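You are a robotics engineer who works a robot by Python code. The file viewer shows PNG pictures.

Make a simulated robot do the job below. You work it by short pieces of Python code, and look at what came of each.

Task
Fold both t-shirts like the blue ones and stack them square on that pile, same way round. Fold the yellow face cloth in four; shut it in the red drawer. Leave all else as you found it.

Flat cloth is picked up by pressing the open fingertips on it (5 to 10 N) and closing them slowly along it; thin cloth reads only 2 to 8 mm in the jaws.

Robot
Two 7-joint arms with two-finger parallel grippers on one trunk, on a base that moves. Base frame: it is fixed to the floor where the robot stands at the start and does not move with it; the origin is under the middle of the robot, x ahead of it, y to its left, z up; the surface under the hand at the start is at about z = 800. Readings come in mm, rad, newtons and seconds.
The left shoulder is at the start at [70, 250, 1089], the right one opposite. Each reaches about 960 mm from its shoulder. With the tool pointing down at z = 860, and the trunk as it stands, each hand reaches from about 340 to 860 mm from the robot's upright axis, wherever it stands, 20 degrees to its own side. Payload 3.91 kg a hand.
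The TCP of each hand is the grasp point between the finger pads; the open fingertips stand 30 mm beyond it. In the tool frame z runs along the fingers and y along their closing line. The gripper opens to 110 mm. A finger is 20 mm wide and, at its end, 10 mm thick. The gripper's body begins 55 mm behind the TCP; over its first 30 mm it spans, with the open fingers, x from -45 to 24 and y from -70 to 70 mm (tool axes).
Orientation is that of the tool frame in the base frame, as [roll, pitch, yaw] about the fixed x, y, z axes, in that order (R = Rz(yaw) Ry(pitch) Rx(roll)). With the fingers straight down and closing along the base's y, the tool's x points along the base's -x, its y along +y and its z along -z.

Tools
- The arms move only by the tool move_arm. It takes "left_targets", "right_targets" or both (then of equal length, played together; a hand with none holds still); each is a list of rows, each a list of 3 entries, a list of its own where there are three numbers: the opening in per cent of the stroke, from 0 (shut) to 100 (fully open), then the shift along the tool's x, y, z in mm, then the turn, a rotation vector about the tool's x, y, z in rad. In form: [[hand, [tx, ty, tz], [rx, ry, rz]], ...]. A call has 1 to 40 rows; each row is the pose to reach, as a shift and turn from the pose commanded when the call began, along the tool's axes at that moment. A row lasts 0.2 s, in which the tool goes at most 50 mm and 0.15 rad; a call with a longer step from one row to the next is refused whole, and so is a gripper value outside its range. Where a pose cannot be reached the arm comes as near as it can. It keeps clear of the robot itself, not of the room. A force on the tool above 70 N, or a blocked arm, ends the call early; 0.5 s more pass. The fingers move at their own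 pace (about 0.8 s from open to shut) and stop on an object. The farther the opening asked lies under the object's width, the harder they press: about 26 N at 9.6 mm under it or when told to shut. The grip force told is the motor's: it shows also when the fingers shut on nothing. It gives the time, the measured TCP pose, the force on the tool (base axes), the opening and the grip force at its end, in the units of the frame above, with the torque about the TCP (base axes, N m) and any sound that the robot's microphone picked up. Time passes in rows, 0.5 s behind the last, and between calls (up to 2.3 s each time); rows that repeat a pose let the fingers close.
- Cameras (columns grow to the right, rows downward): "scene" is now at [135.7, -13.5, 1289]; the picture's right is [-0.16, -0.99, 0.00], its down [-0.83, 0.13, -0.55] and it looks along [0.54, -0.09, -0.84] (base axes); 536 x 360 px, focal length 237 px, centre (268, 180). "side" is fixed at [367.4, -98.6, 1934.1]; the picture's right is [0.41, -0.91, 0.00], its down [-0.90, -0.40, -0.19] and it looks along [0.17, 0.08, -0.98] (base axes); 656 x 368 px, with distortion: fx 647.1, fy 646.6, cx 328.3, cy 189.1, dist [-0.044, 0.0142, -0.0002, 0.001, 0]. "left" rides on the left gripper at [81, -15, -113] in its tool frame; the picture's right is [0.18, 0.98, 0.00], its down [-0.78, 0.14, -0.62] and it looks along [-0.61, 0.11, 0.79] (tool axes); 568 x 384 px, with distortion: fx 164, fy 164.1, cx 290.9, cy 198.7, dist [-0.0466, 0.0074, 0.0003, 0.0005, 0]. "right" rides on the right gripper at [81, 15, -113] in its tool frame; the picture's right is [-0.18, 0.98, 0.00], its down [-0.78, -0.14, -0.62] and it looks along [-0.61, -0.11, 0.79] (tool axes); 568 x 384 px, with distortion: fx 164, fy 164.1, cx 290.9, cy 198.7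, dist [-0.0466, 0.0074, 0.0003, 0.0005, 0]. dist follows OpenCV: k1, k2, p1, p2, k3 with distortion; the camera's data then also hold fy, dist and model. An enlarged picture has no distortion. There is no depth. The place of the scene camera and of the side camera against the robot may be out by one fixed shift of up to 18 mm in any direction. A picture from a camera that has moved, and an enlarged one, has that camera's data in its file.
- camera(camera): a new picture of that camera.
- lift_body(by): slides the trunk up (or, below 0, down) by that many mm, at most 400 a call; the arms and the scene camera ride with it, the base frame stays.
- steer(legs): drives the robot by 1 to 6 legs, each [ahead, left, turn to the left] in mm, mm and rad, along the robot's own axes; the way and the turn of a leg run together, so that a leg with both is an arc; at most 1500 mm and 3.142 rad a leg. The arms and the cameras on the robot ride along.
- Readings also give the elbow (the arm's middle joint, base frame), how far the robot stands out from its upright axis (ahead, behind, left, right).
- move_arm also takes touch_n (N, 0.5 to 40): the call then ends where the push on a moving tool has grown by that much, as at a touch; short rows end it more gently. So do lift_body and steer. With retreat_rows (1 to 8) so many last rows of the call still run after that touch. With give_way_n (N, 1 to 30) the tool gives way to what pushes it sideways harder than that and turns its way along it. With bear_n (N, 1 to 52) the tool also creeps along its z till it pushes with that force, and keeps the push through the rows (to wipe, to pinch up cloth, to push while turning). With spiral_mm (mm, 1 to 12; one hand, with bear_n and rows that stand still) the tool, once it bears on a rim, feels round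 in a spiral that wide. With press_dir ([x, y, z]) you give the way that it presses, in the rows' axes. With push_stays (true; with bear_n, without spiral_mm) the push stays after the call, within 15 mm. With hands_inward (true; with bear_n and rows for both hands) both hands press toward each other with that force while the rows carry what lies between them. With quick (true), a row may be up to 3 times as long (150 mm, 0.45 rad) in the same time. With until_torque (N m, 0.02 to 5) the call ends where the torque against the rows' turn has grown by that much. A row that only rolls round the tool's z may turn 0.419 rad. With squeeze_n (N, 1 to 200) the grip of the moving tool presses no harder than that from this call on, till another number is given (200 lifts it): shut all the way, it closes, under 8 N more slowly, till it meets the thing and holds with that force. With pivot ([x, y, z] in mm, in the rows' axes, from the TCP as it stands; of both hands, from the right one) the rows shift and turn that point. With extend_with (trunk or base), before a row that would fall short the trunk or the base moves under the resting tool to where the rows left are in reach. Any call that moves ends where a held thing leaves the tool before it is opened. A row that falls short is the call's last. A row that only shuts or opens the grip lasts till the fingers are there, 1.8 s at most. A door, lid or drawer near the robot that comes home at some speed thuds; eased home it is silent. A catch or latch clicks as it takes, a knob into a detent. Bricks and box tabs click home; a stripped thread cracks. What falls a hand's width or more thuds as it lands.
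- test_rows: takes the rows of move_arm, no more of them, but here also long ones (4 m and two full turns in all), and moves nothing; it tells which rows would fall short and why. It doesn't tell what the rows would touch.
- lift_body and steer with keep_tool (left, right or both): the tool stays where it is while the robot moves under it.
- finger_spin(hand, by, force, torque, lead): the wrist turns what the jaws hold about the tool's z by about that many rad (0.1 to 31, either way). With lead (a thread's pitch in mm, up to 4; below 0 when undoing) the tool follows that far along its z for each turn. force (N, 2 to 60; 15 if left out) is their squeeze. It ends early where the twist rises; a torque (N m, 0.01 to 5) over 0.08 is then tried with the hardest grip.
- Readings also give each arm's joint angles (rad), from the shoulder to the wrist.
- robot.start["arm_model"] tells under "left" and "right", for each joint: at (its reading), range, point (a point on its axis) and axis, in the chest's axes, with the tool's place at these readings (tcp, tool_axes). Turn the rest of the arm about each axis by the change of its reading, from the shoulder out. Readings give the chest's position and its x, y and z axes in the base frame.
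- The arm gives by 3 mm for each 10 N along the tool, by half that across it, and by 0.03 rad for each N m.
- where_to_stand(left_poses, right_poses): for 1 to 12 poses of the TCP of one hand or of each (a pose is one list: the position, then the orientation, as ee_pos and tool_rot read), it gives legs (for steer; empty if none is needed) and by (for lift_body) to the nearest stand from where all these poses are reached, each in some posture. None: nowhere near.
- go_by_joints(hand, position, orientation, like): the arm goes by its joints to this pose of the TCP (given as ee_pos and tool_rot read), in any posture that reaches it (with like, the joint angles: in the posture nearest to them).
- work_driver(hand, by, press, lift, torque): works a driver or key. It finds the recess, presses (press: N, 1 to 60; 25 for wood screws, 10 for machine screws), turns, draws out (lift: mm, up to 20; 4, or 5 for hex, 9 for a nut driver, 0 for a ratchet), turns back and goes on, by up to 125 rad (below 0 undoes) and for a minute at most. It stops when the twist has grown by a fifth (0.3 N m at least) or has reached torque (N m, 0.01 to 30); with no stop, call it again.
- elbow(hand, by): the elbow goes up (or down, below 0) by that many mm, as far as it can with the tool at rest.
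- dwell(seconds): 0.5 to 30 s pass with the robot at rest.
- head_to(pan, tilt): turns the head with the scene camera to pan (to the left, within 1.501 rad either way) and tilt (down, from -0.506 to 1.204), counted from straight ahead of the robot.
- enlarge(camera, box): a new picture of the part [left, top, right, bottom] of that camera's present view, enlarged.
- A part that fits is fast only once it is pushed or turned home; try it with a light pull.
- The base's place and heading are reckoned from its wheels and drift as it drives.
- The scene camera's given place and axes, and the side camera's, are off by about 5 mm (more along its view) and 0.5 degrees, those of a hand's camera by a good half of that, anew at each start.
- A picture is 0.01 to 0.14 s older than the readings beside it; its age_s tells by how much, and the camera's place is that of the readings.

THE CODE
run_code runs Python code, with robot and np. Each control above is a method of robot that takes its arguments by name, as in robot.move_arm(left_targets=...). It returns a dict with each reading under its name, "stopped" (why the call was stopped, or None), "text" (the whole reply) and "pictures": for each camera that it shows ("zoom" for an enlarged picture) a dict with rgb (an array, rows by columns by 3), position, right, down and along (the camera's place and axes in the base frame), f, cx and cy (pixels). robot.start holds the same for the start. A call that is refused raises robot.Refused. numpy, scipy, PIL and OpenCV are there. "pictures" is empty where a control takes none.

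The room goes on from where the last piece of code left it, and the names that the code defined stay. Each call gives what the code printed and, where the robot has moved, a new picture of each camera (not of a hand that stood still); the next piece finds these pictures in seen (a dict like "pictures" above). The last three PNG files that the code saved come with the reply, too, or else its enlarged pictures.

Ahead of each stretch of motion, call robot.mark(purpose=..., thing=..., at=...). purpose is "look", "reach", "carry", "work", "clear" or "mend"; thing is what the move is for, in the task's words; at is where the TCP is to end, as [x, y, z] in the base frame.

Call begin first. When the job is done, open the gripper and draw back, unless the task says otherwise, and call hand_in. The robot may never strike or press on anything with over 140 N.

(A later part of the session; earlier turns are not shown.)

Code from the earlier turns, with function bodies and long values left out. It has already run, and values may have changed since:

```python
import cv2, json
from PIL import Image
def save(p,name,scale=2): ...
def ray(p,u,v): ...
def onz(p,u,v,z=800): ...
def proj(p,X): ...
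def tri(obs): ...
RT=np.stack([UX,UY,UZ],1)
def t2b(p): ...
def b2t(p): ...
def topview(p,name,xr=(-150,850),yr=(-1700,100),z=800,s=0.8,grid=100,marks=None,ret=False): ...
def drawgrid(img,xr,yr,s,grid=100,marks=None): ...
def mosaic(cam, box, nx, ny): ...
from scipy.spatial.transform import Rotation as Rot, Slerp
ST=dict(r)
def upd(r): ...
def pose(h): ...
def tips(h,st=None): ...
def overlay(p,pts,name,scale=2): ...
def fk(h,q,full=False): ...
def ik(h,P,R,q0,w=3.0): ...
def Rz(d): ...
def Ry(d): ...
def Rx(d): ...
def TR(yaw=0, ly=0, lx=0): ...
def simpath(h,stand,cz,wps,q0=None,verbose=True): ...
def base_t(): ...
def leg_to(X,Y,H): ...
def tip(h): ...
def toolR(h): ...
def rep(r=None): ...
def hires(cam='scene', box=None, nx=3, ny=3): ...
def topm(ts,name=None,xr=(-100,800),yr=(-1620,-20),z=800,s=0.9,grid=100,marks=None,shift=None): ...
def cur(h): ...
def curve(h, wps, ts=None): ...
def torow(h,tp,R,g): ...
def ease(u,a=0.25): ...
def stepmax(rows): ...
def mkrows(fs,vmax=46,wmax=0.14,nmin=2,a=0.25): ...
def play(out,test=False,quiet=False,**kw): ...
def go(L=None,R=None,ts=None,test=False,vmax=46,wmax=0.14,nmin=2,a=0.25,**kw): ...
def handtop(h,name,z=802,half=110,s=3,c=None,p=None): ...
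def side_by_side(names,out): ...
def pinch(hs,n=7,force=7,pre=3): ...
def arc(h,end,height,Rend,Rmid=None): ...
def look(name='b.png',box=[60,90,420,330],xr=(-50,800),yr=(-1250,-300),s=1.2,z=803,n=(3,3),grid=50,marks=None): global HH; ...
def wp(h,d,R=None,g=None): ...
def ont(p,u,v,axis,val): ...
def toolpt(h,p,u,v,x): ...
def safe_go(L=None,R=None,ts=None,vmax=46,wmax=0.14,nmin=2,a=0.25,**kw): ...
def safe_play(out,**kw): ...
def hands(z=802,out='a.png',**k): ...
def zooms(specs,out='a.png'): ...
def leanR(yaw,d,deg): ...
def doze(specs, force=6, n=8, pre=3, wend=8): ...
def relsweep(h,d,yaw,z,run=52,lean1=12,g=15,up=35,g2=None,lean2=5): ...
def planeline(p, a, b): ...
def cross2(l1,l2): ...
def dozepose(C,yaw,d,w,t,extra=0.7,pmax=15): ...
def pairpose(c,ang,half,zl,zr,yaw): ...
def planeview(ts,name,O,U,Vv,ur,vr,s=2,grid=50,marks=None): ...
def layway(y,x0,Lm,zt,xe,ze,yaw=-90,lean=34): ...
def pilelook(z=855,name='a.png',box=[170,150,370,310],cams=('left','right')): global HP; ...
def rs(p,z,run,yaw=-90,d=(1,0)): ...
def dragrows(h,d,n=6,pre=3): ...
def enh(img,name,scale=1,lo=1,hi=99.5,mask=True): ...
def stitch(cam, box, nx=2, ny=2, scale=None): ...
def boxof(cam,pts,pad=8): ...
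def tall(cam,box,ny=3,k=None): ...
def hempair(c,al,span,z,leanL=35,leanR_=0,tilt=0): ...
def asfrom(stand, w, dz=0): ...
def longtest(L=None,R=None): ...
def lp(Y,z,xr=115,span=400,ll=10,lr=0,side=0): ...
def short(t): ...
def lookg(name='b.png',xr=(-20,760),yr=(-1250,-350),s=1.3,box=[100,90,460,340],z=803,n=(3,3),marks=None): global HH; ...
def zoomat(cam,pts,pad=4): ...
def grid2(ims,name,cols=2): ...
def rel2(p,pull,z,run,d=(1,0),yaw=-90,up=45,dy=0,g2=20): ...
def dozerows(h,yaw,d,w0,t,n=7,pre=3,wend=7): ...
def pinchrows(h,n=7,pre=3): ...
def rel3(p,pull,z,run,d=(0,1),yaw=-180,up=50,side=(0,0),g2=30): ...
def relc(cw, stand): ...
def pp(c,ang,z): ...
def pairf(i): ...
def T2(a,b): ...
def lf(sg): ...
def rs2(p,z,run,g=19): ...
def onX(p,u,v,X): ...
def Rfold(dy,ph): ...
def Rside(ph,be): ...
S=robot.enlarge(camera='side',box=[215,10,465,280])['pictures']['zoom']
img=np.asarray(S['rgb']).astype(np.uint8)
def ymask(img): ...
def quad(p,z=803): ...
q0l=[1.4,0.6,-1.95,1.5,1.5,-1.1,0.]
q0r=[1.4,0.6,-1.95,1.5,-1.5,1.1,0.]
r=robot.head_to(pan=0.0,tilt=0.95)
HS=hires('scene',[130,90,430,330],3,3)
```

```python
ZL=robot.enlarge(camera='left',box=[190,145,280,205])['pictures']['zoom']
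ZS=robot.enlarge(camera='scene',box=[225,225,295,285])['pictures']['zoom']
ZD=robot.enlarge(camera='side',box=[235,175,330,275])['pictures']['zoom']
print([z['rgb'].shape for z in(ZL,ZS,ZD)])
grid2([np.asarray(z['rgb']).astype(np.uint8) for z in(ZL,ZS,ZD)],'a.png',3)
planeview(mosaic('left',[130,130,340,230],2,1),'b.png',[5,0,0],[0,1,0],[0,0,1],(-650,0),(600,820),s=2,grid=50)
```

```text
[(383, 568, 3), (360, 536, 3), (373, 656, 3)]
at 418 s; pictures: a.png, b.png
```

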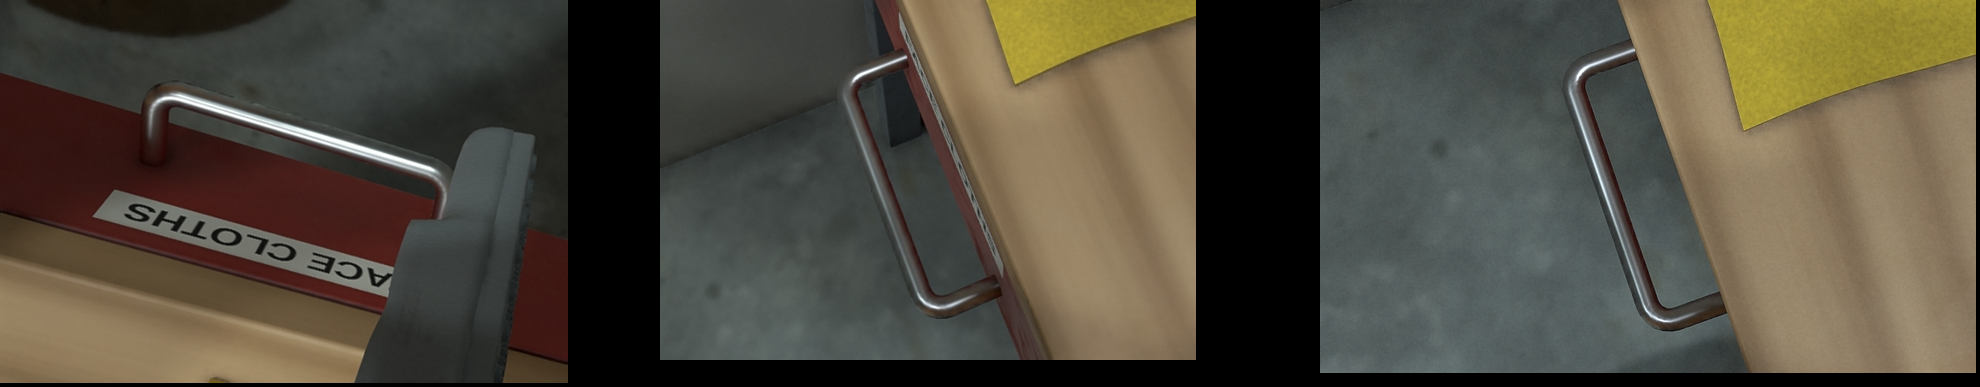

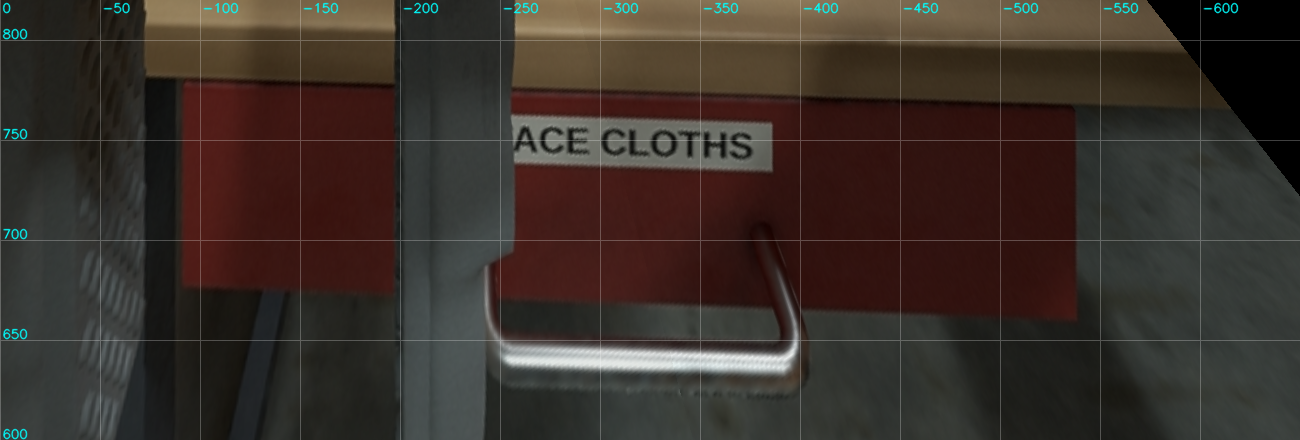

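```python
for a,b,c in[((161,96),(270,304),(337,318)),((438,170),(191,85),(258,75))]:
    for obs in([(ZL,*a),(ZS,*b)],[(ZL,*a),(ZD,*c)],[(ZS,*b),(ZD,*c)]):
        X,e=tri(obs); print(b2t(X).round(1),np.round(e,1),end=' | ')
    print()
X,e=tri([(ZL,153,160),(ZS,338,286)]); print('foot',b2t(X).round(1),e)
print('scene',quad(robot.enlarge(camera='scene',box=[235,145,355,250])['pictures']['zoom']))
L=[([-90,-160,960],TR(3),36),([30,-112,885],TR(0),36),([58,-100,850],TR(0),36)]
R=[([350,-300,975],TR(3),36),([280,-140,895],TR(0),36),([262,-100,850],TR(0),36)]
go(L=L,R=R,ts=[0.38,0.78,1],nmin=12,test=True)
simpath('right',base_t(),1289,[(w[0],w[1]) for w in R]);simpath('left',base_t(),1289,[(w[0],w[1]) for w in L])
```

```text
[ -36.6 -379.4  707.1] [4.6 4.6] | [ -35.7 -382.1  705.7] [6.2 6.2] | [ -39.9 -388.1  726.4] [1.7 1.7] | 
[ -35.4 -250.4  705.3] [2.4 2.4] | [ -34.9 -251.6  705.3] [3.2 3.2] | [ -36.6 -255.5  711.9] [0.8 0.8] | 
foot [   0.8 -383.6  703. ] [np.float64(5.090776044018063), np.float64(5.090776044018007)]
scene {'nl': [29.0, -78.0], 'fl': [273.0, -75.0], 'nr': [35.0, -322.0], 'fr': [281.0, -318.0]}
right hand would fall short: row 9, 10, 11, 12, 13, 14, 15, 16 (row 9: joint 1, 2 at its end (1 is at the shoulder); short by 44.0 mm and 0.017 rad; another posture of the arm reaches the last pose; with extend_with the robot looks for a place from which the rows are in reach)
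right [ 350 -300  975] err 0.0 [-1.13  2.36  0.69  1.83 -1.37  0.97 -1.18] elbow [ 463. -586. 1401.]
right [ 280 -140  895] err 120.2 [-1.13  2.55  0.59  1.74 -1.27  0.56 -1.11] elbow [ 427. -527. 1419.]
right [ 262 -100  850] err 176.7 [-1.13  2.55  0.57  1.76 -1.3   0.46 -1.09] elbow [ 427. -527. 1419.]
left [ -90 -160  960] err 0.0 [ 1.14  0.7  -1.34  1.94  1.25 -1.64  0.08] elbow [-460. -167. 1162.]
left [  30 -112  885] err 0.0 [ 1.13  0.38 -1.41  1.47  1.17 -1.52 -0.09] elbow [-336. -164. 1132.]
left [  58 -100  850] err 0.0 [ 1.11  0.29 -1.43  1.31  1.14 -1.46 -0.15] elbow [-302. -173. 1119.]
at 418 s; pictures: scene, side, 1003_zoom.png
```

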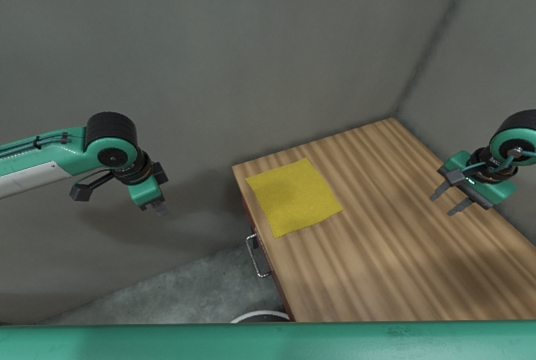

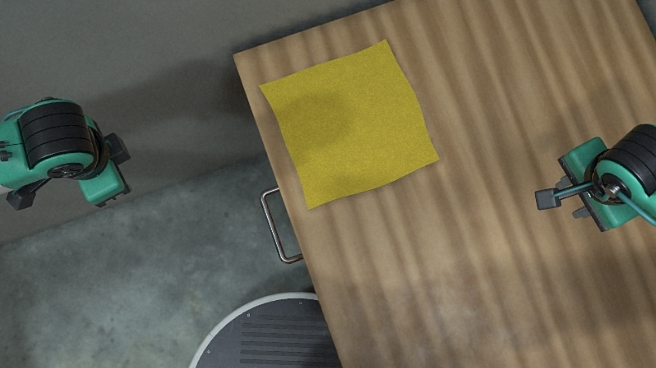

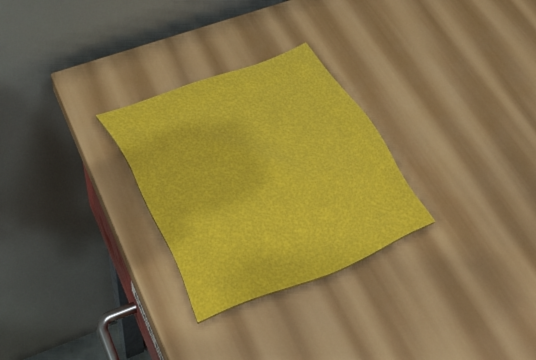

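```python
b0=base_t(); tgt=([310,-250,930],TR(0))
qg=simpath('right',b0,1289,[tgt],q0=[1.45,0.7,-1.95,1.6,-1.5,1.2,-0.9])
qs=np.array(ST['right_joint angles']); Rs=Rz(b0[2])
for s in np.linspace(0,1,9):
    P,Rr,J=fk('right',qs+(qg-qs)*s,True); o=np.array([b0[0],b0[1],1289])
    print(round(s,2),(Rs@(P+30*Rr[:,2])+o).round(),(Rs@Rr[:,2]).round(2),'elbow',(Rs@J[3]+o).round())
```

```text
right [ 310 -250  930] err 0.0 [ 1.57  0.77 -1.94  1.7  -1.62  1.21 -1.04] elbow [ 468. -557. 1283.]
0.0 [ 393. -483. 1012.] [ 0.  0. -1.] elbow [ 492. -828. 1327.]
0.12 [ 418. -498.  991.] [-0.06  0.04 -1.  ] elbow [ 483. -863. 1295.]
0.25 [ 417. -494.  959.] [-0.16  0.08 -0.98] elbow [ 477. -874. 1250.]
0.38 [ 393. -467.  927.] [-0.26  0.12 -0.96] elbow [ 476. -856. 1202.]
0.5 [ 356. -423.  904.] [-0.34  0.12 -0.93] elbow [ 478. -813. 1167.]
0.62 [ 315. -373.  893.] [-0.37  0.1  -0.92] elbow [ 482. -750. 1153.]
0.75 [ 284. -326.  893.] [-0.33  0.05 -0.94] elbow [ 484. -679. 1167.]
0.88 [ 278. -285.  903.] [-0.21  0.01 -0.98] elbow [ 481. -611. 1212.]
1.0 [ 310. -250.  930.] [-0.  0. -1.] elbow [ 468. -557. 1283.]
at 418 s; pictures: none, as the robot has not moved
```

```python
Rb=RT@TR(0); P=t2b([310,-250,930])-30*Rb[:,2]
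robot.mark(purpose='reach',thing='yellow face cloth',at=t2b([262,-98,878]).tolist())
r=robot.go_by_joints(hand='right',position=P.tolist(),orientation=Rot.from_matrix(Rb).as_euler('xyz').tolist(),like=[float(x) for x in qg]); rep(r)
L=[([-90,-162,955],TR(3),33),([28,-112,880],TR(0),33),([56,-98,848],TR(0),33)]
R=[([292,-190,912],TR(0),33),([268,-118,872],TR(0),33),([258,-98,848],TR(0),33)]
safe_go(L=L,R=R,ts=[0.4,0.8,1],nmin=10)
hands(z=802,half=110,s=3)
```

```text
left tip [-207.3 -205.   998. ] z [ 0. -0. -1.] w 35.7 gf 0.1 F [0.6 0.1 0.5] q [ 1.1   1.04 -1.26  2.29  1.33 -1.65  0.17] el [-579. -216. 1197.]
right tip [ 310.3 -250.   929.8] z [ 0.  0. -1.] w 35.5 gf 0.2 F [-0.1 -0.1 -0.2] q [ 1.55  0.79 -1.9   1.73 -1.65  1.23 -1.01] el [ 476. -560. 1277.]
base [-149.5 -691.1   66.8] chest z 1290.0 t 424.5
["left joints allow a turn about the tool's z of: [2.793, -3.84]", "right joints allow a turn about the tool's z of: [4.189, -1.745]"]
left tip [ 56.4 -98.4 847.9] z [-0.  0. -1.] w 35.7 gf 0.0 F [0.7 0.3 0.3] q [ 1.09  0.3  -1.41  1.35  1.12 -1.48 -0.14] el [-306. -172. 1114.]
right tip [257.5 -98.6 847.9] z [ 0. -0. -1.] w 35.5 gf 0.1 F [-0.2 -0.1 -0.1] q [ 1.38  0.35 -1.85  1.11 -1.59  1.18 -1.18] el [ 366. -428. 1211.]
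base [-149.5 -691.1   66.8] chest z 1289.9 t 427.3
at 427 s; pictures: scene, right, left, side, a.png
```

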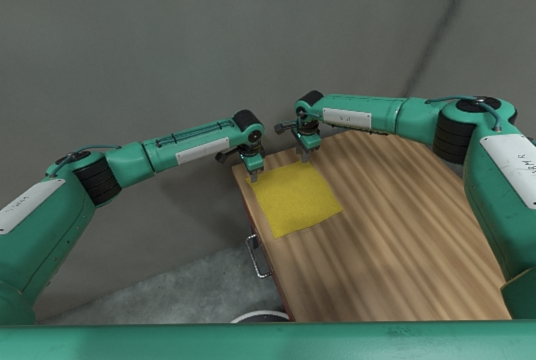

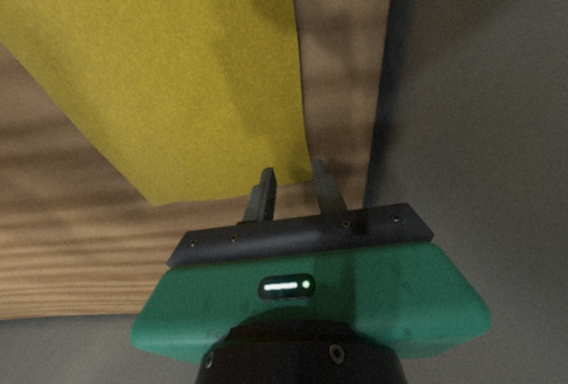

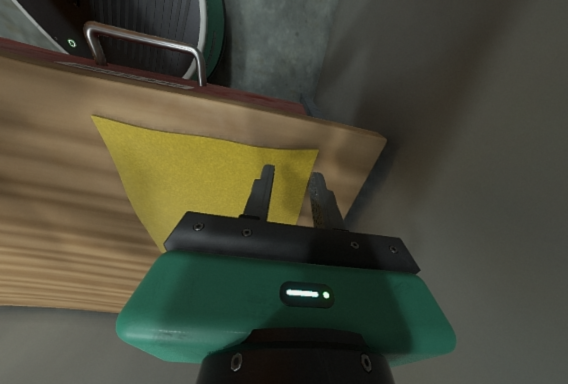

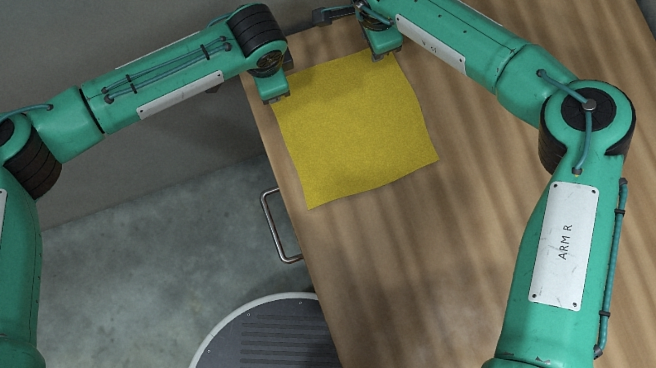

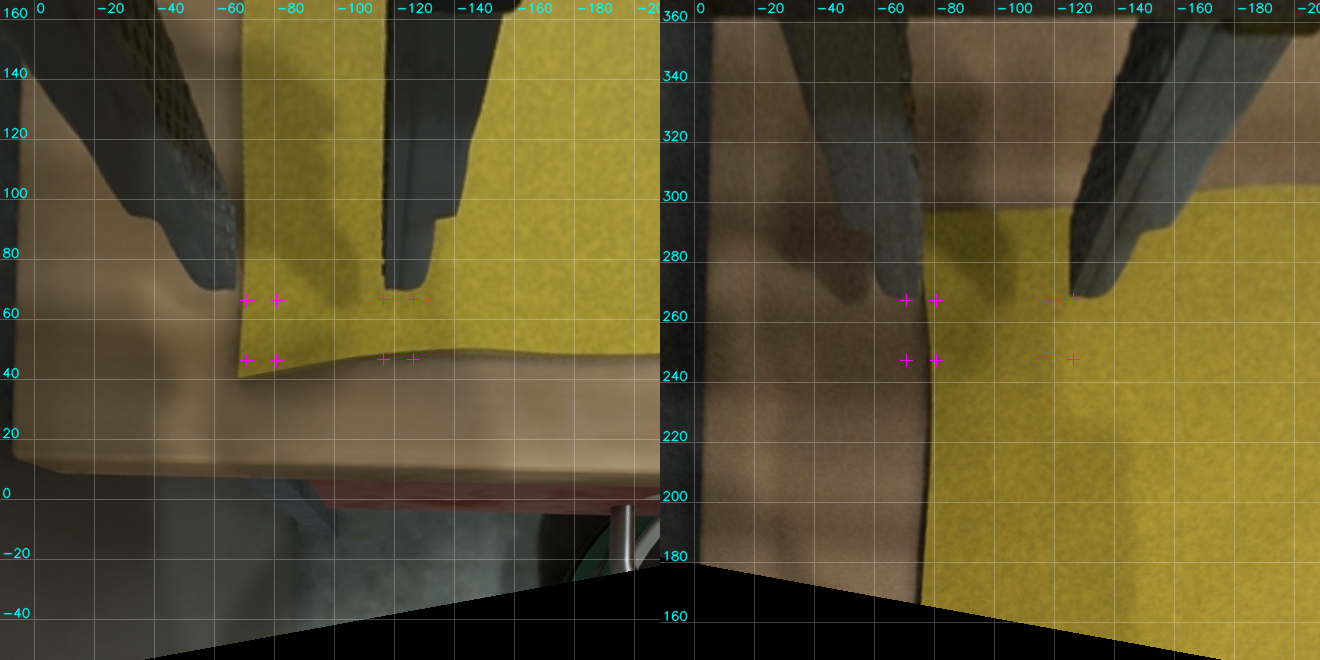

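```python
print('L nr',b2t(onz(seen['left'],92.5,116,802)).round(),'R fr',b2t(onz(seen['right'],152,204,802)).round())
def dozerows2(h,C,yaw,d,w0,t,pm,n=7,pre=3,wend=6):
    p0=tip(h); C=p0-(dozepose([0,0,0],yaw,d,w0,t,pmax=pm)[0])
    rows=[torow(h,*dozepose(C,yaw,d,w0,t,pmax=pm))]*pre
    for i in range(n): rows.append(torow(h,*dozepose(C,yaw,d,w0+(wend-w0)*(i+1)/n,t,pmax=pm)))
    last=rows[-1]; return rows+[[0,last[1],last[2]]]*2
sp=(0,(0,1),36,2.2)
wl=dozepose([66,-97,807],*sp,pmax=3.2); wr=dozepose([278,-104,807],*sp,pmax=3.2)
robot.mark(purpose='reach',thing='yellow face cloth',at=t2b([66,-93,832]).tolist())
safe_go(L=[(wl[0]+[0,-2,12],wl[1],wl[2]),wl],R=[(wr[0]+[0,-2,12],wr[1],wr[2]),wr],ts=[0.65,1],nmin=5,quiet=True)
safe_play({h:dozerows2(h,None,*sp,3.2) for h in('left','right')},bear_n=6)
zooms([('left',[180,90,400,240]),('right',[180,90,400,240])])
```

```text
L nr [  44. -320.  802.] R fr [ 295. -325.  802.]
["left joints allow a turn about the tool's z of: [2.793, -3.84]", "right joints allow a turn about the tool's z of: [4.189, -1.571]"]
left tip [ 66.6 -93.6 804.8] z [ 0.   -0.06 -1.  ] w 8.6 gf 5.0 F [0.7 1.8 5.7] q [ 1.05  0.25 -1.42  1.18  1.15 -1.41 -0.24] el [-286. -184. 1098.]
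right tip [ 277.5 -100.1  803.9] z [-0.   -0.06 -1.  ] w 3.8 gf 26.2 F [-0.4 -0.7  6.3] q [ 1.3   0.29 -1.84  0.93 -1.56  1.19 -1.31] el [ 346. -420. 1182.]
base [-149.5 -691.1   66.8] chest z 1289.9 t 436.1
at 436 s; pictures: scene, right, left, side, a.png
```

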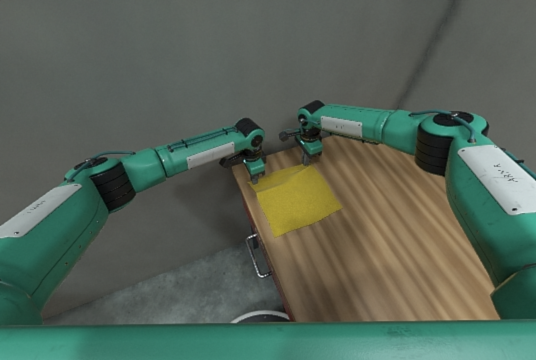

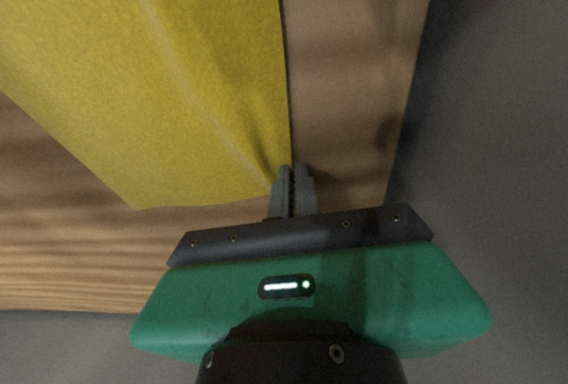

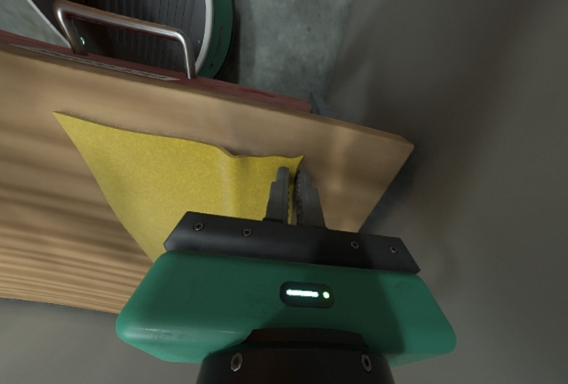

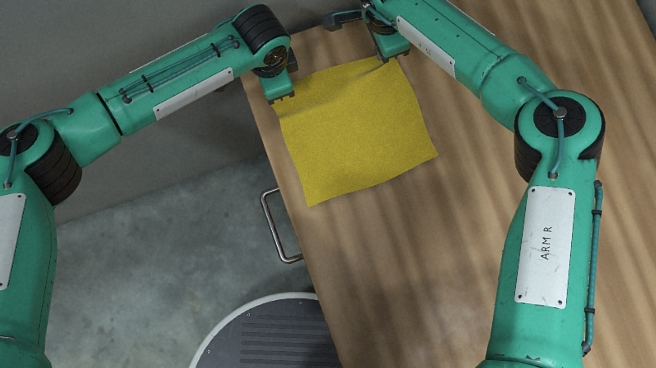

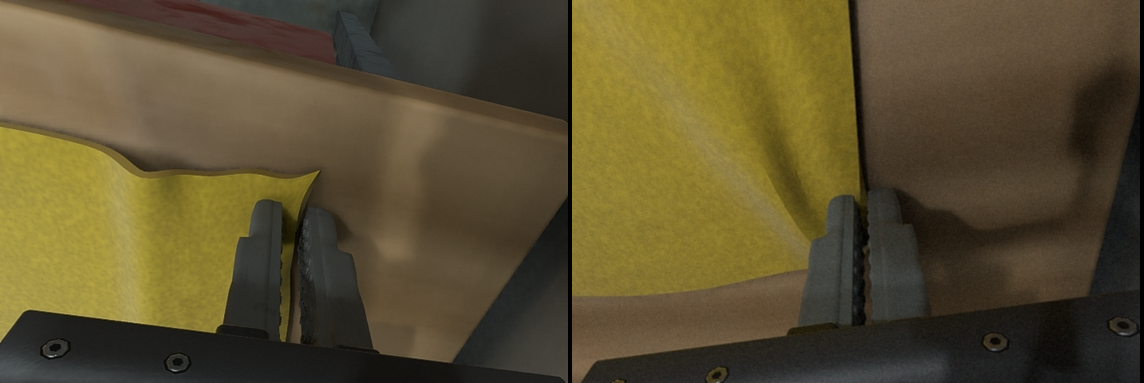

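```python
ims=[np.asarray(robot.enlarge(camera=c,box=b)['pictures']['zoom']['rgb']).astype(np.uint8) for c,b in[('left',[255,145,335,225]),('right',[255,145,335,225]),('scene',[240,160,280,195]),('scene',[285,145,325,180])]]
grid2([cv2.resize(enh(x,None),None,fx=1.3,fy=1.3,interpolation=cv2.INTER_CUBIC) for x in ims],'a.png',2)
```

```text
at 436 s; pictures: a.png
```

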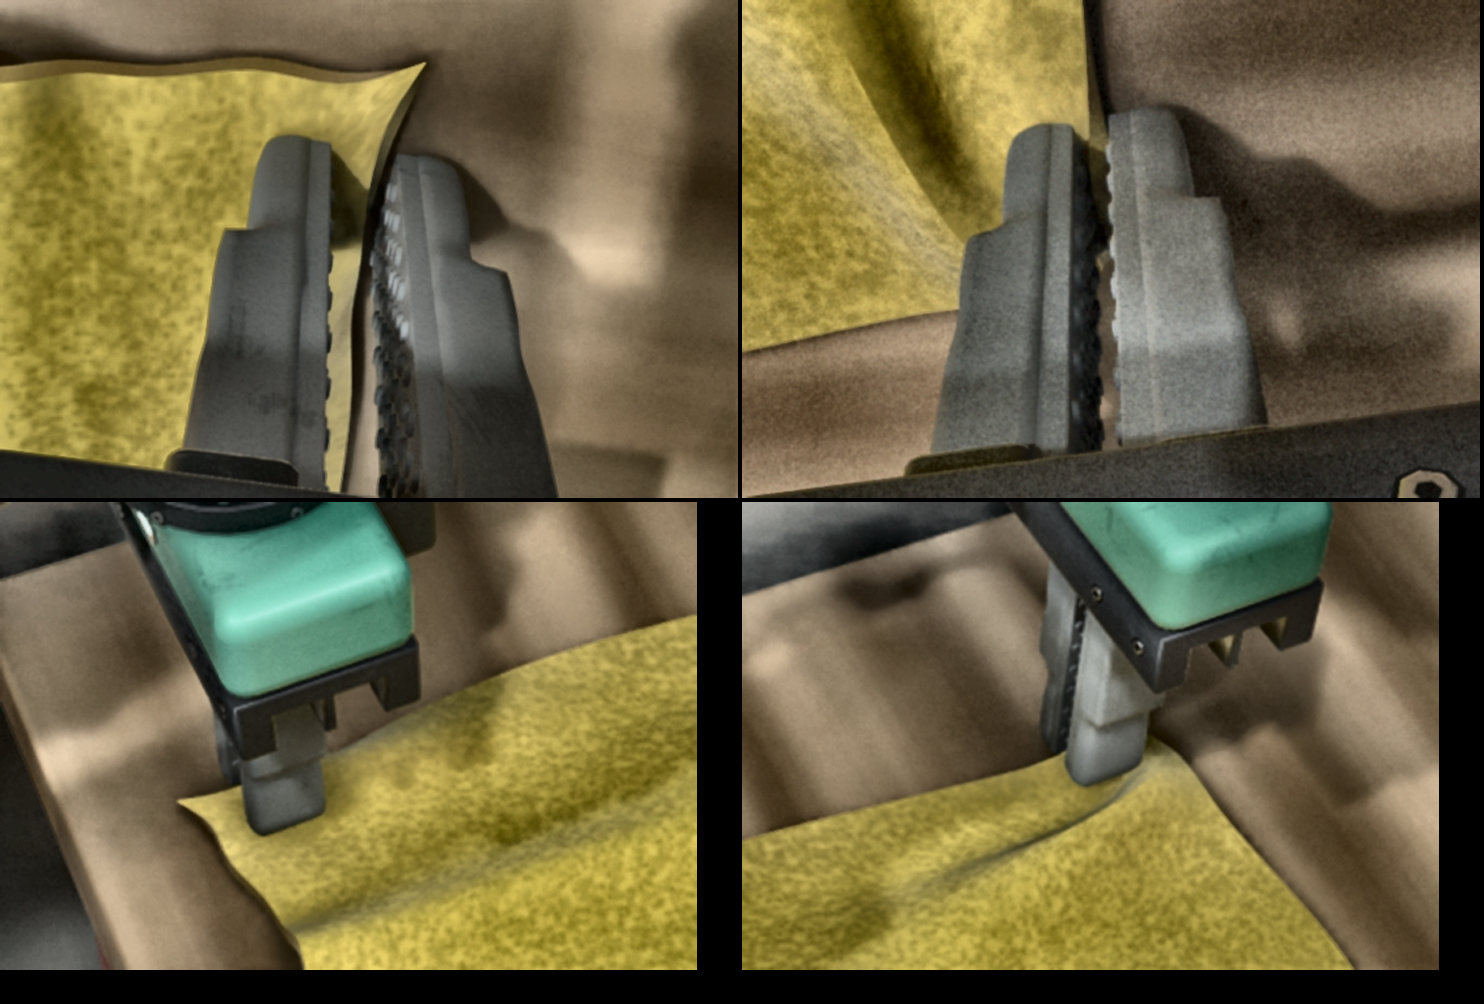

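```python
robot.mark(purpose='work',thing='yellow face cloth first fold',at=t2b([66,-300,840]).tolist())
safe_go(L=[wp('left',[0,-6,24],TR(0),0)],R=[wp('right',[0,-6,24],TR(0),0)],nmin=4)
ims=[np.asarray(robot.enlarge(camera=c,box=b)['pictures']['zoom']['rgb']).astype(np.uint8) for c,b in[('left',[225,125,355,225]),('right',[225,125,355,225]),('scene',[235,145,345,215])]]
grid2(ims,'a.png',3)
```

```text
["left joints allow a turn about the tool's z of: [2.793, -3.665]", "right joints allow a turn about the tool's z of: [4.189, -1.745]"]
left tip [ 66.2 -99.9 825.5] z [-0.  0. -1.] w 2.9 gf 23.3 F [0.9 0.5 0.9] q [ 1.07  0.27 -1.43  1.29  1.1  -1.44 -0.16] el [-293. -179. 1106.]
right tip [ 277.4 -106.7  825.7] z [ 0.  0. -1.] w 3.1 gf 26.4 F [-0.8 -0.1 -0.1] q [ 1.34  0.37 -1.85  1.09 -1.61  1.15 -1.22] el [ 372. -436. 1200.]
base [-149.4 -691.2   66.8] chest z 1289.8 t 437.4
at 437 s; pictures: scene, right, left, side, a.png
```

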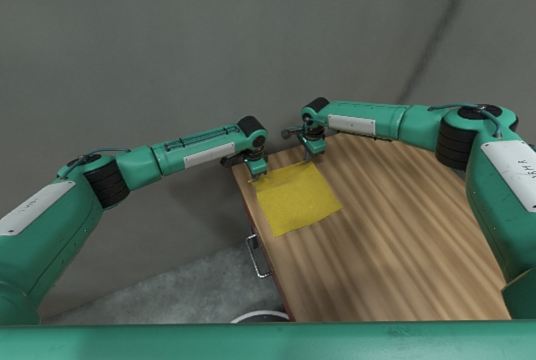

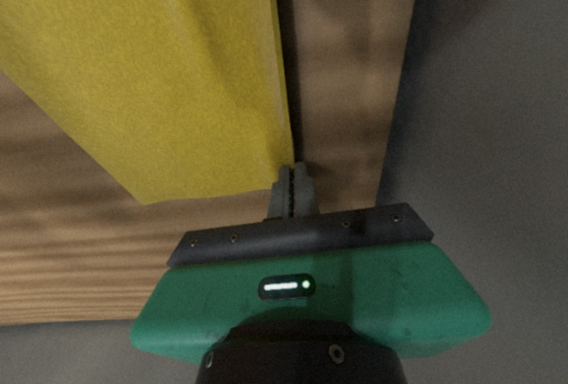

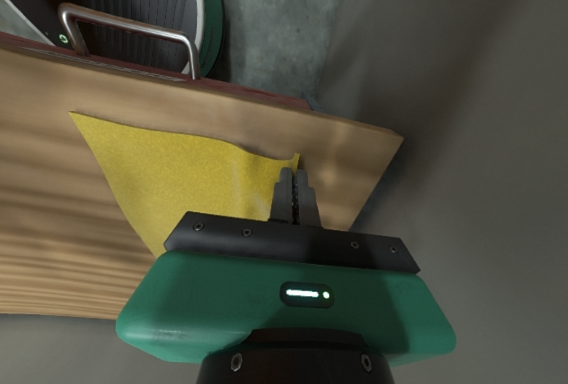

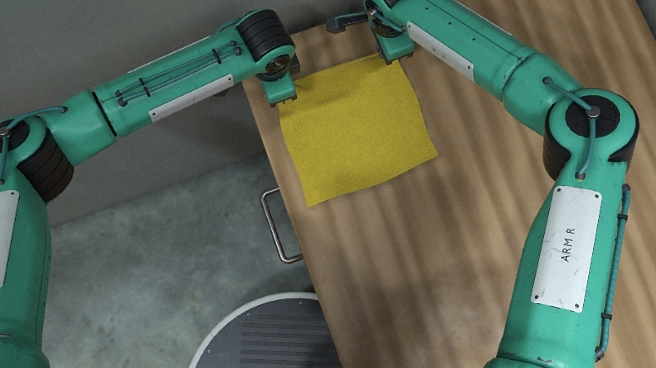

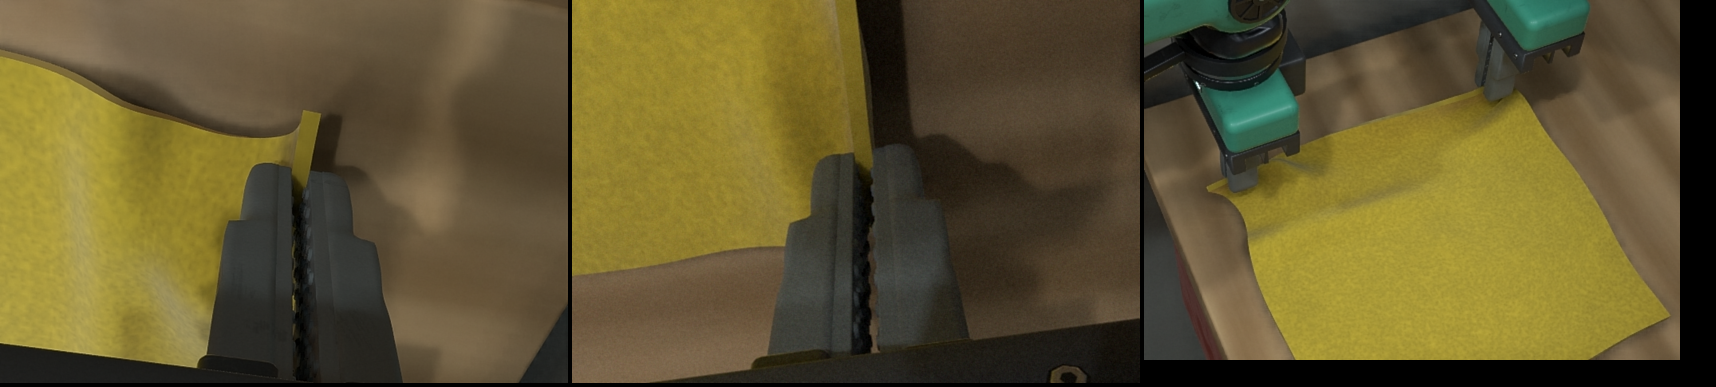

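```python
nr=b2t(onz(seen['left'],70.5,112,803)); fr=b2t(onz(seen['right'],143,203,803)); print(nr.round(),fr.round())
def arc2(h,end,height,Rend,k0=0.15):
    p0,R0,_=cur(h); end=np.array(end,float); sl=Slerp([0,1],Rot.from_matrix([R0,Rend]))
    def f(s):
        th=k0*np.pi+(1-k0)*np.pi*s; c0=np.cos(k0*np.pi); k=(c0-np.cos(th))/(c0+1)
        p=p0+(end-p0)*k; p[2]+=height*(np.sin(th)-np.sin(k0*np.pi)*(1-k))
        return p,sl(min(1,max(0,s))).as_matrix(),0.
    return f
for ph in (42,36,30):
    fs={'left':arc2('left',[69,-308,818],100,leanR(0,(0,-1),ph),0.1),'right':arc2('right',[279,-314,817],100,leanR(0,(0,-1),ph),0.1)}
    out=mkrows(fs,vmax=30,nmin=15,a=0.2)
    t=robot.test_rows(**{h+'_targets':v for h,v in out.items()})['text']; print(ph,t[:150])
    if 'every row' in t: break
safe_play(out)
k=dict(xr=(0,340),yr=(-400,-140),z=806,s=2.4)
ims=[drawgrid(topm(mosaic(h,bx,2,2),None,**k),k['xr'],k['yr'],k['s'],20) for h,bx in(('left',[80,20,500,290]),('right',[80,20,500,290]),('scene',[235,145,365,260]))]
Image.fromarray(np.hstack(ims)).save('a.png')
zooms([('left',[200,100,380,230]),('right',[200,100,380,230])],'c.png')
```

```text
[  45. -315.  803.] [ 296. -314.  803.]
42 every row is in reach
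["left joints allow a turn about the tool's z of: [4.189, -3.316]", "right joints allow a turn about the tool's z of: [4.189, -2.269]"]
left tip [  69.3 -309.   817.9] z [ 0.    0.67 -0.74] w 2.9 gf 23.2 F [2.3 0.1 1.6] q [ 0.98  0.04 -1.9   1.76  0.35 -1.88  0.69] el [-215. -230. 1061.]
right tip [ 279.1 -314.3  818.8] z [-0.    0.67 -0.74] w 2.9 gf 25.6 F [-3.4  1.2  4.9] q [ 0.31  1.   -0.98  2.04 -2.86  0.76 -0.78] el [ 445. -781. 1076.]
base [-149.5 -691.1   66.8] chest z 1290.8 t 441.1
at 441 s; pictures: scene, right, left, side, a.png, c.png
```

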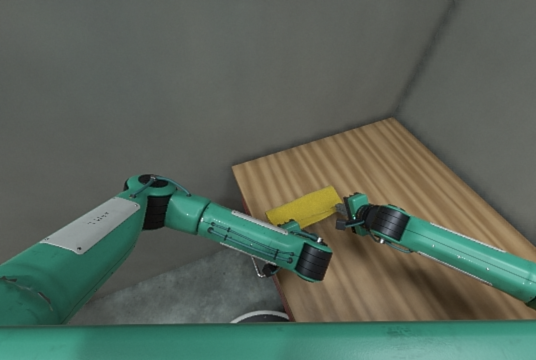

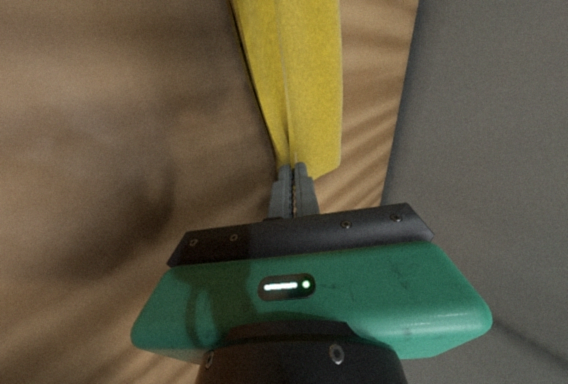

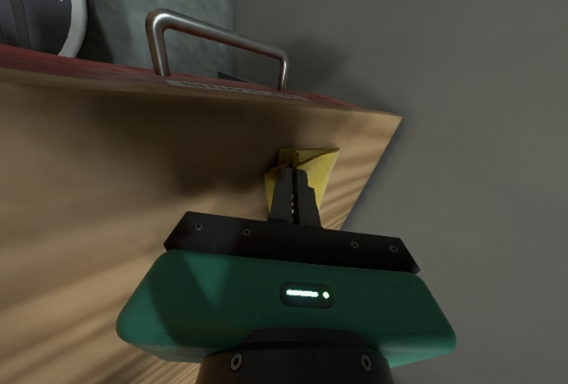

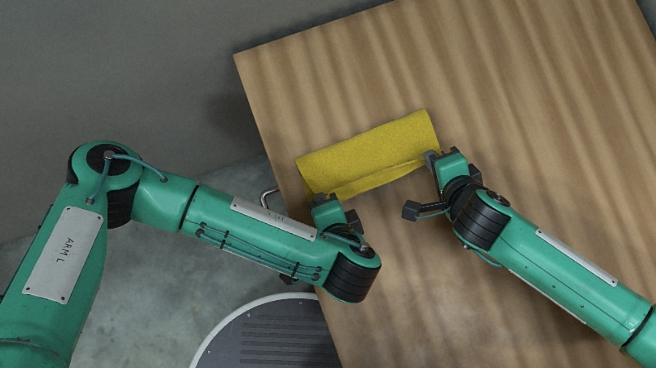

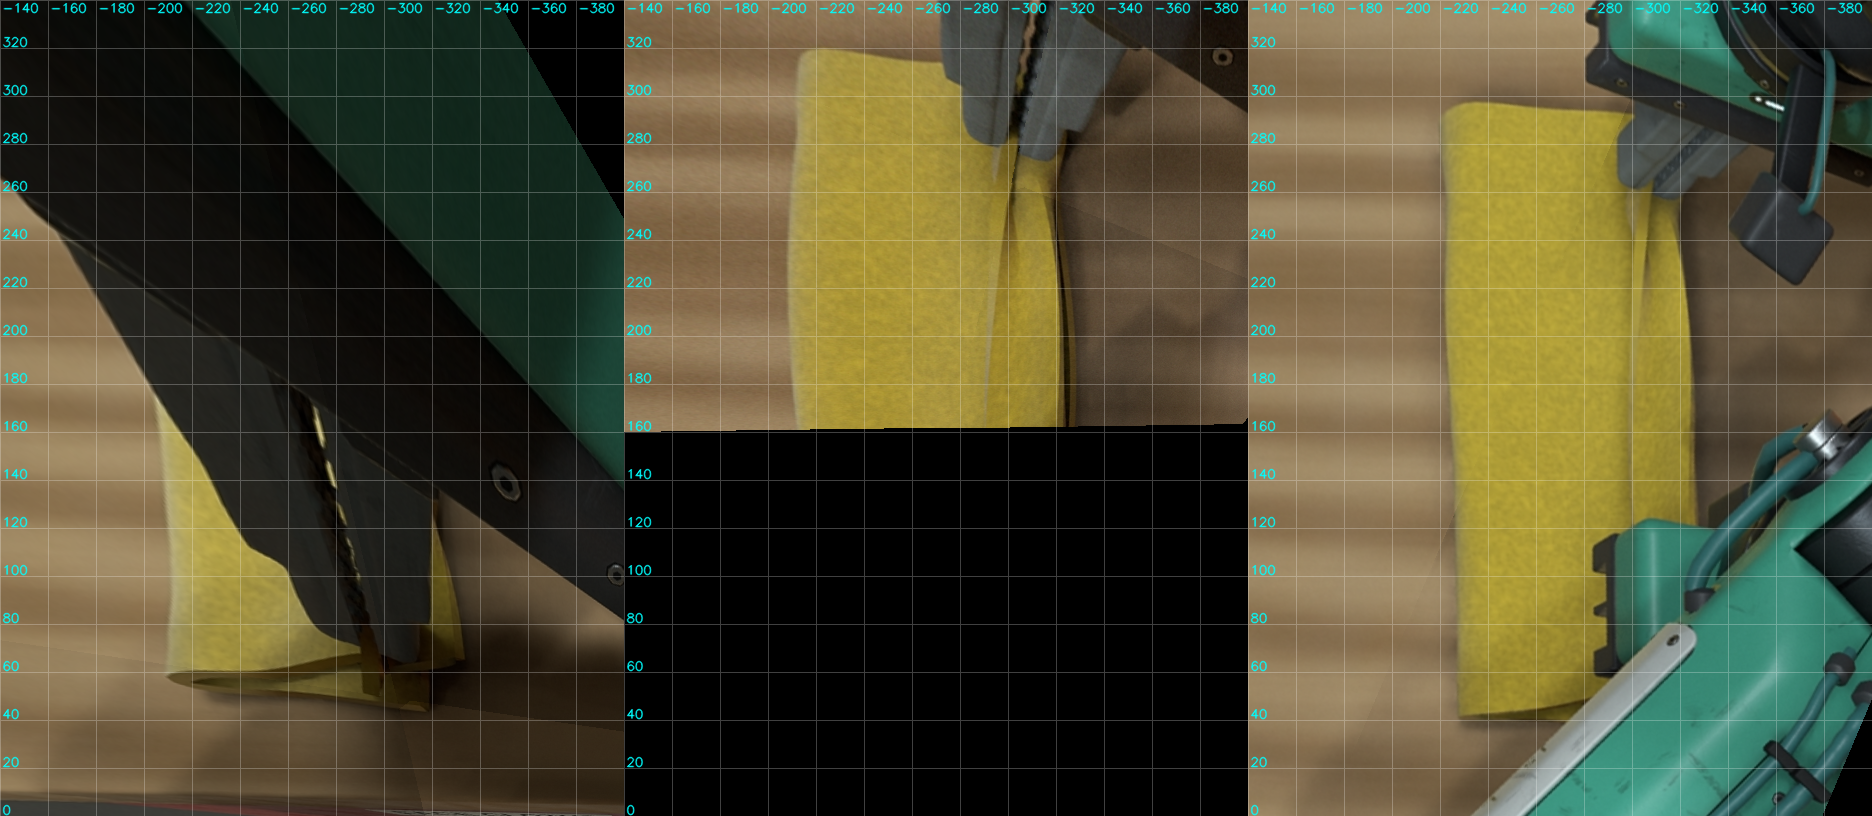

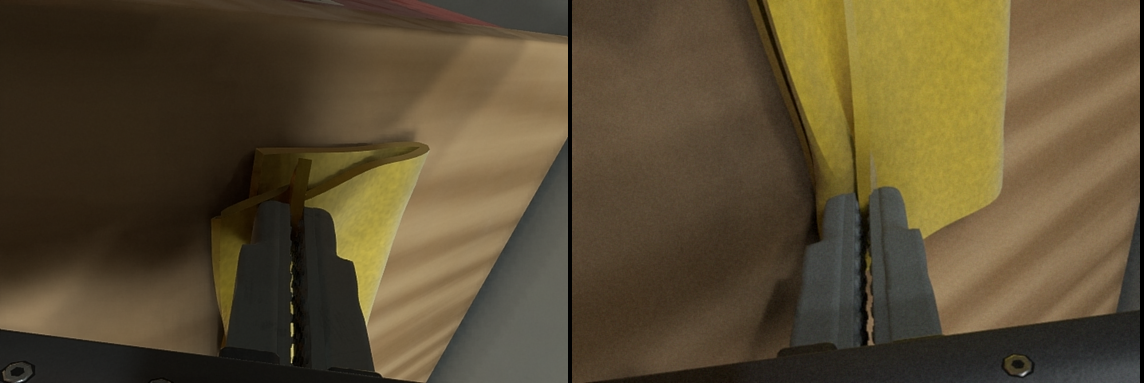

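```python
robot.mark(purpose='mend',thing='yellow face cloth first fold',at=t2b([69,-175,925]).tolist())
def both(W,xl=69.5,xr=277.5,dy=-4): return [([xl,y,z],leanR(0,(0,-1),ph),g) for y,z,ph,g in W],[([xr,y+dy,z],leanR(0,(0,-1),ph),g) for y,z,ph,g in W]
L,R=both([(-285,862,36,0),(-228,898,27,0),(-168,897,18,0)])
safe_go(L=L,R=R,nmin=9,vmax=34)
zooms([('left',[200,90,400,240]),('right',[200,90,400,240]),('scene',[235,145,365,245])],'c.png')
```

```text
["left joints allow a turn about the tool's z of: [3.491, -3.491]", "right joints allow a turn about the tool's z of: [4.538, -2.094]"]
left tip [  69.4 -167.5  897.3] z [-0.    0.31 -0.95] w 2.9 gf 23.1 F [0.7 0.  0.2] q [ 1.15  0.29 -1.54  1.7   0.84 -1.61  0.25] el [-295. -167. 1131.]
right tip [ 277.9 -171.9  894.7] z [-0.    0.31 -0.95] w 2.9 gf 25.6 F [-0.6  0.1  0.2] q [ 0.86  0.66 -1.05  1.69 -2.25  1.38 -1.1 ] el [ 424. -583. 1084.]
base [-149.4 -691.2   66.8] chest z 1289.9 t 443.3
at 443 s; pictures: scene, right, left, side, c.png
```

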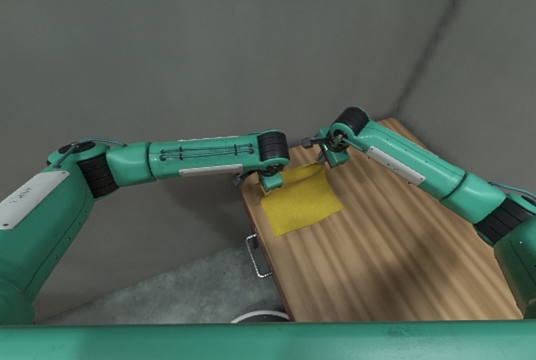

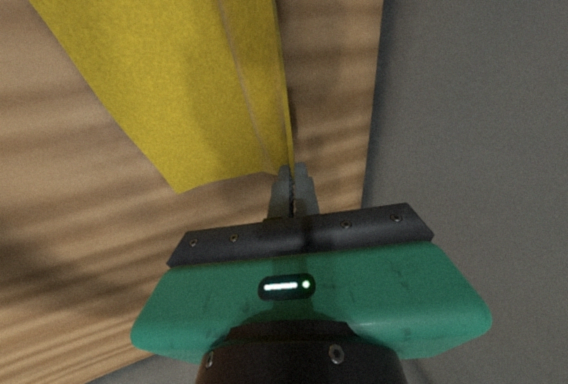

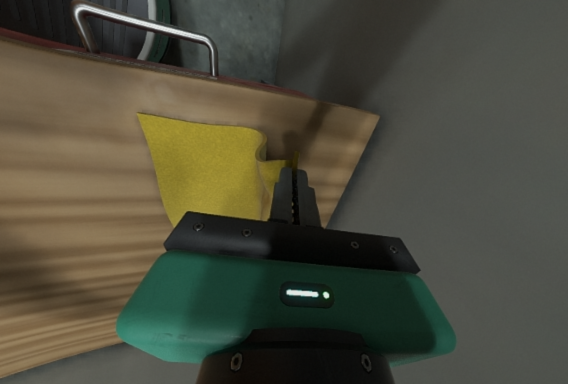

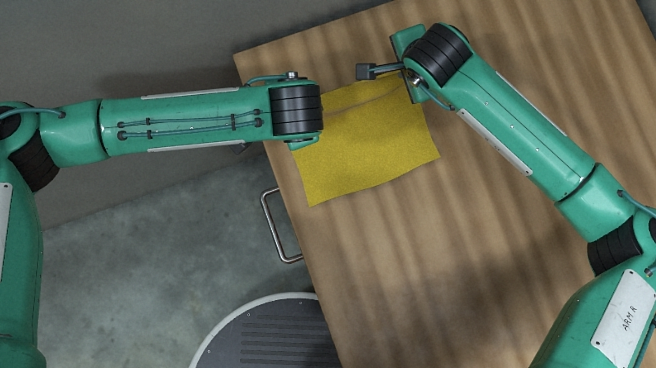

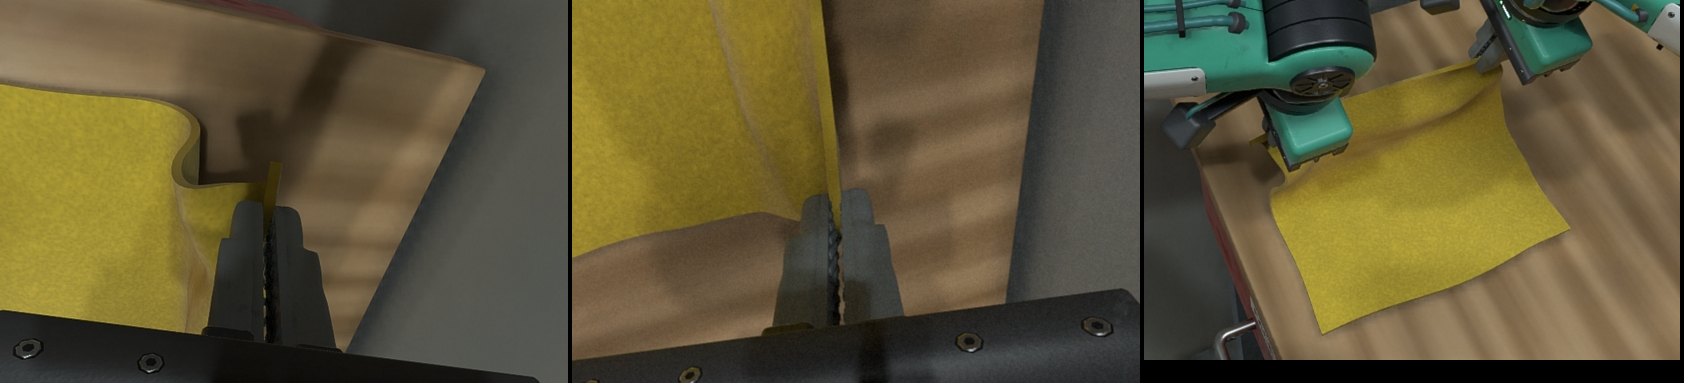

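```python
L,R=both([(-215,880,22,0),(-248,852,27,0),(-260,832,28,0)])
safe_go(L=L,R=R,nmin=8,vmax=30)
k=dict(xr=(0,340),yr=(-380,-140),z=808,s=2.4)
ims=[drawgrid(topm(mosaic(h,bx,2,2),None,**k),k['xr'],k['yr'],k['s'],20) for h,bx in(('left',[80,20,500,290]),('right',[80,20,500,290]),('side',[260,80,460,240]))]
Image.fromarray(np.hstack(ims)).save('a.png')
zooms([('left',[200,100,380,230]),('right',[200,100,380,230])],'c.png')
```

```text
["left joints allow a turn about the tool's z of: [4.014, -3.491]", "right joints allow a turn about the tool's z of: [4.712, -2.967]"]
left tip [  68.5 -260.3  832.1] z [ 0.    0.47 -0.88] w 2.9 gf 22.8 F [0.8 0.5 0.6] q [ 1.03  0.18 -1.73  1.78  0.56 -1.7   0.52] el [-261. -199. 1082.]
right tip [ 277.1 -264.5  832.3] z [ 0.    0.46 -0.89] w 2.9 gf 26.0 F [-0.6  0.1  0.3] q [ 0.59  0.87 -1.06  1.93 -2.49  1.09 -0.97] el [ 444. -695. 1070.]
base [-149.4 -691.2   66.8] chest z 1290.0 t 445.8
at 446 s; pictures: scene, right, left, side, a.png, c.png
```

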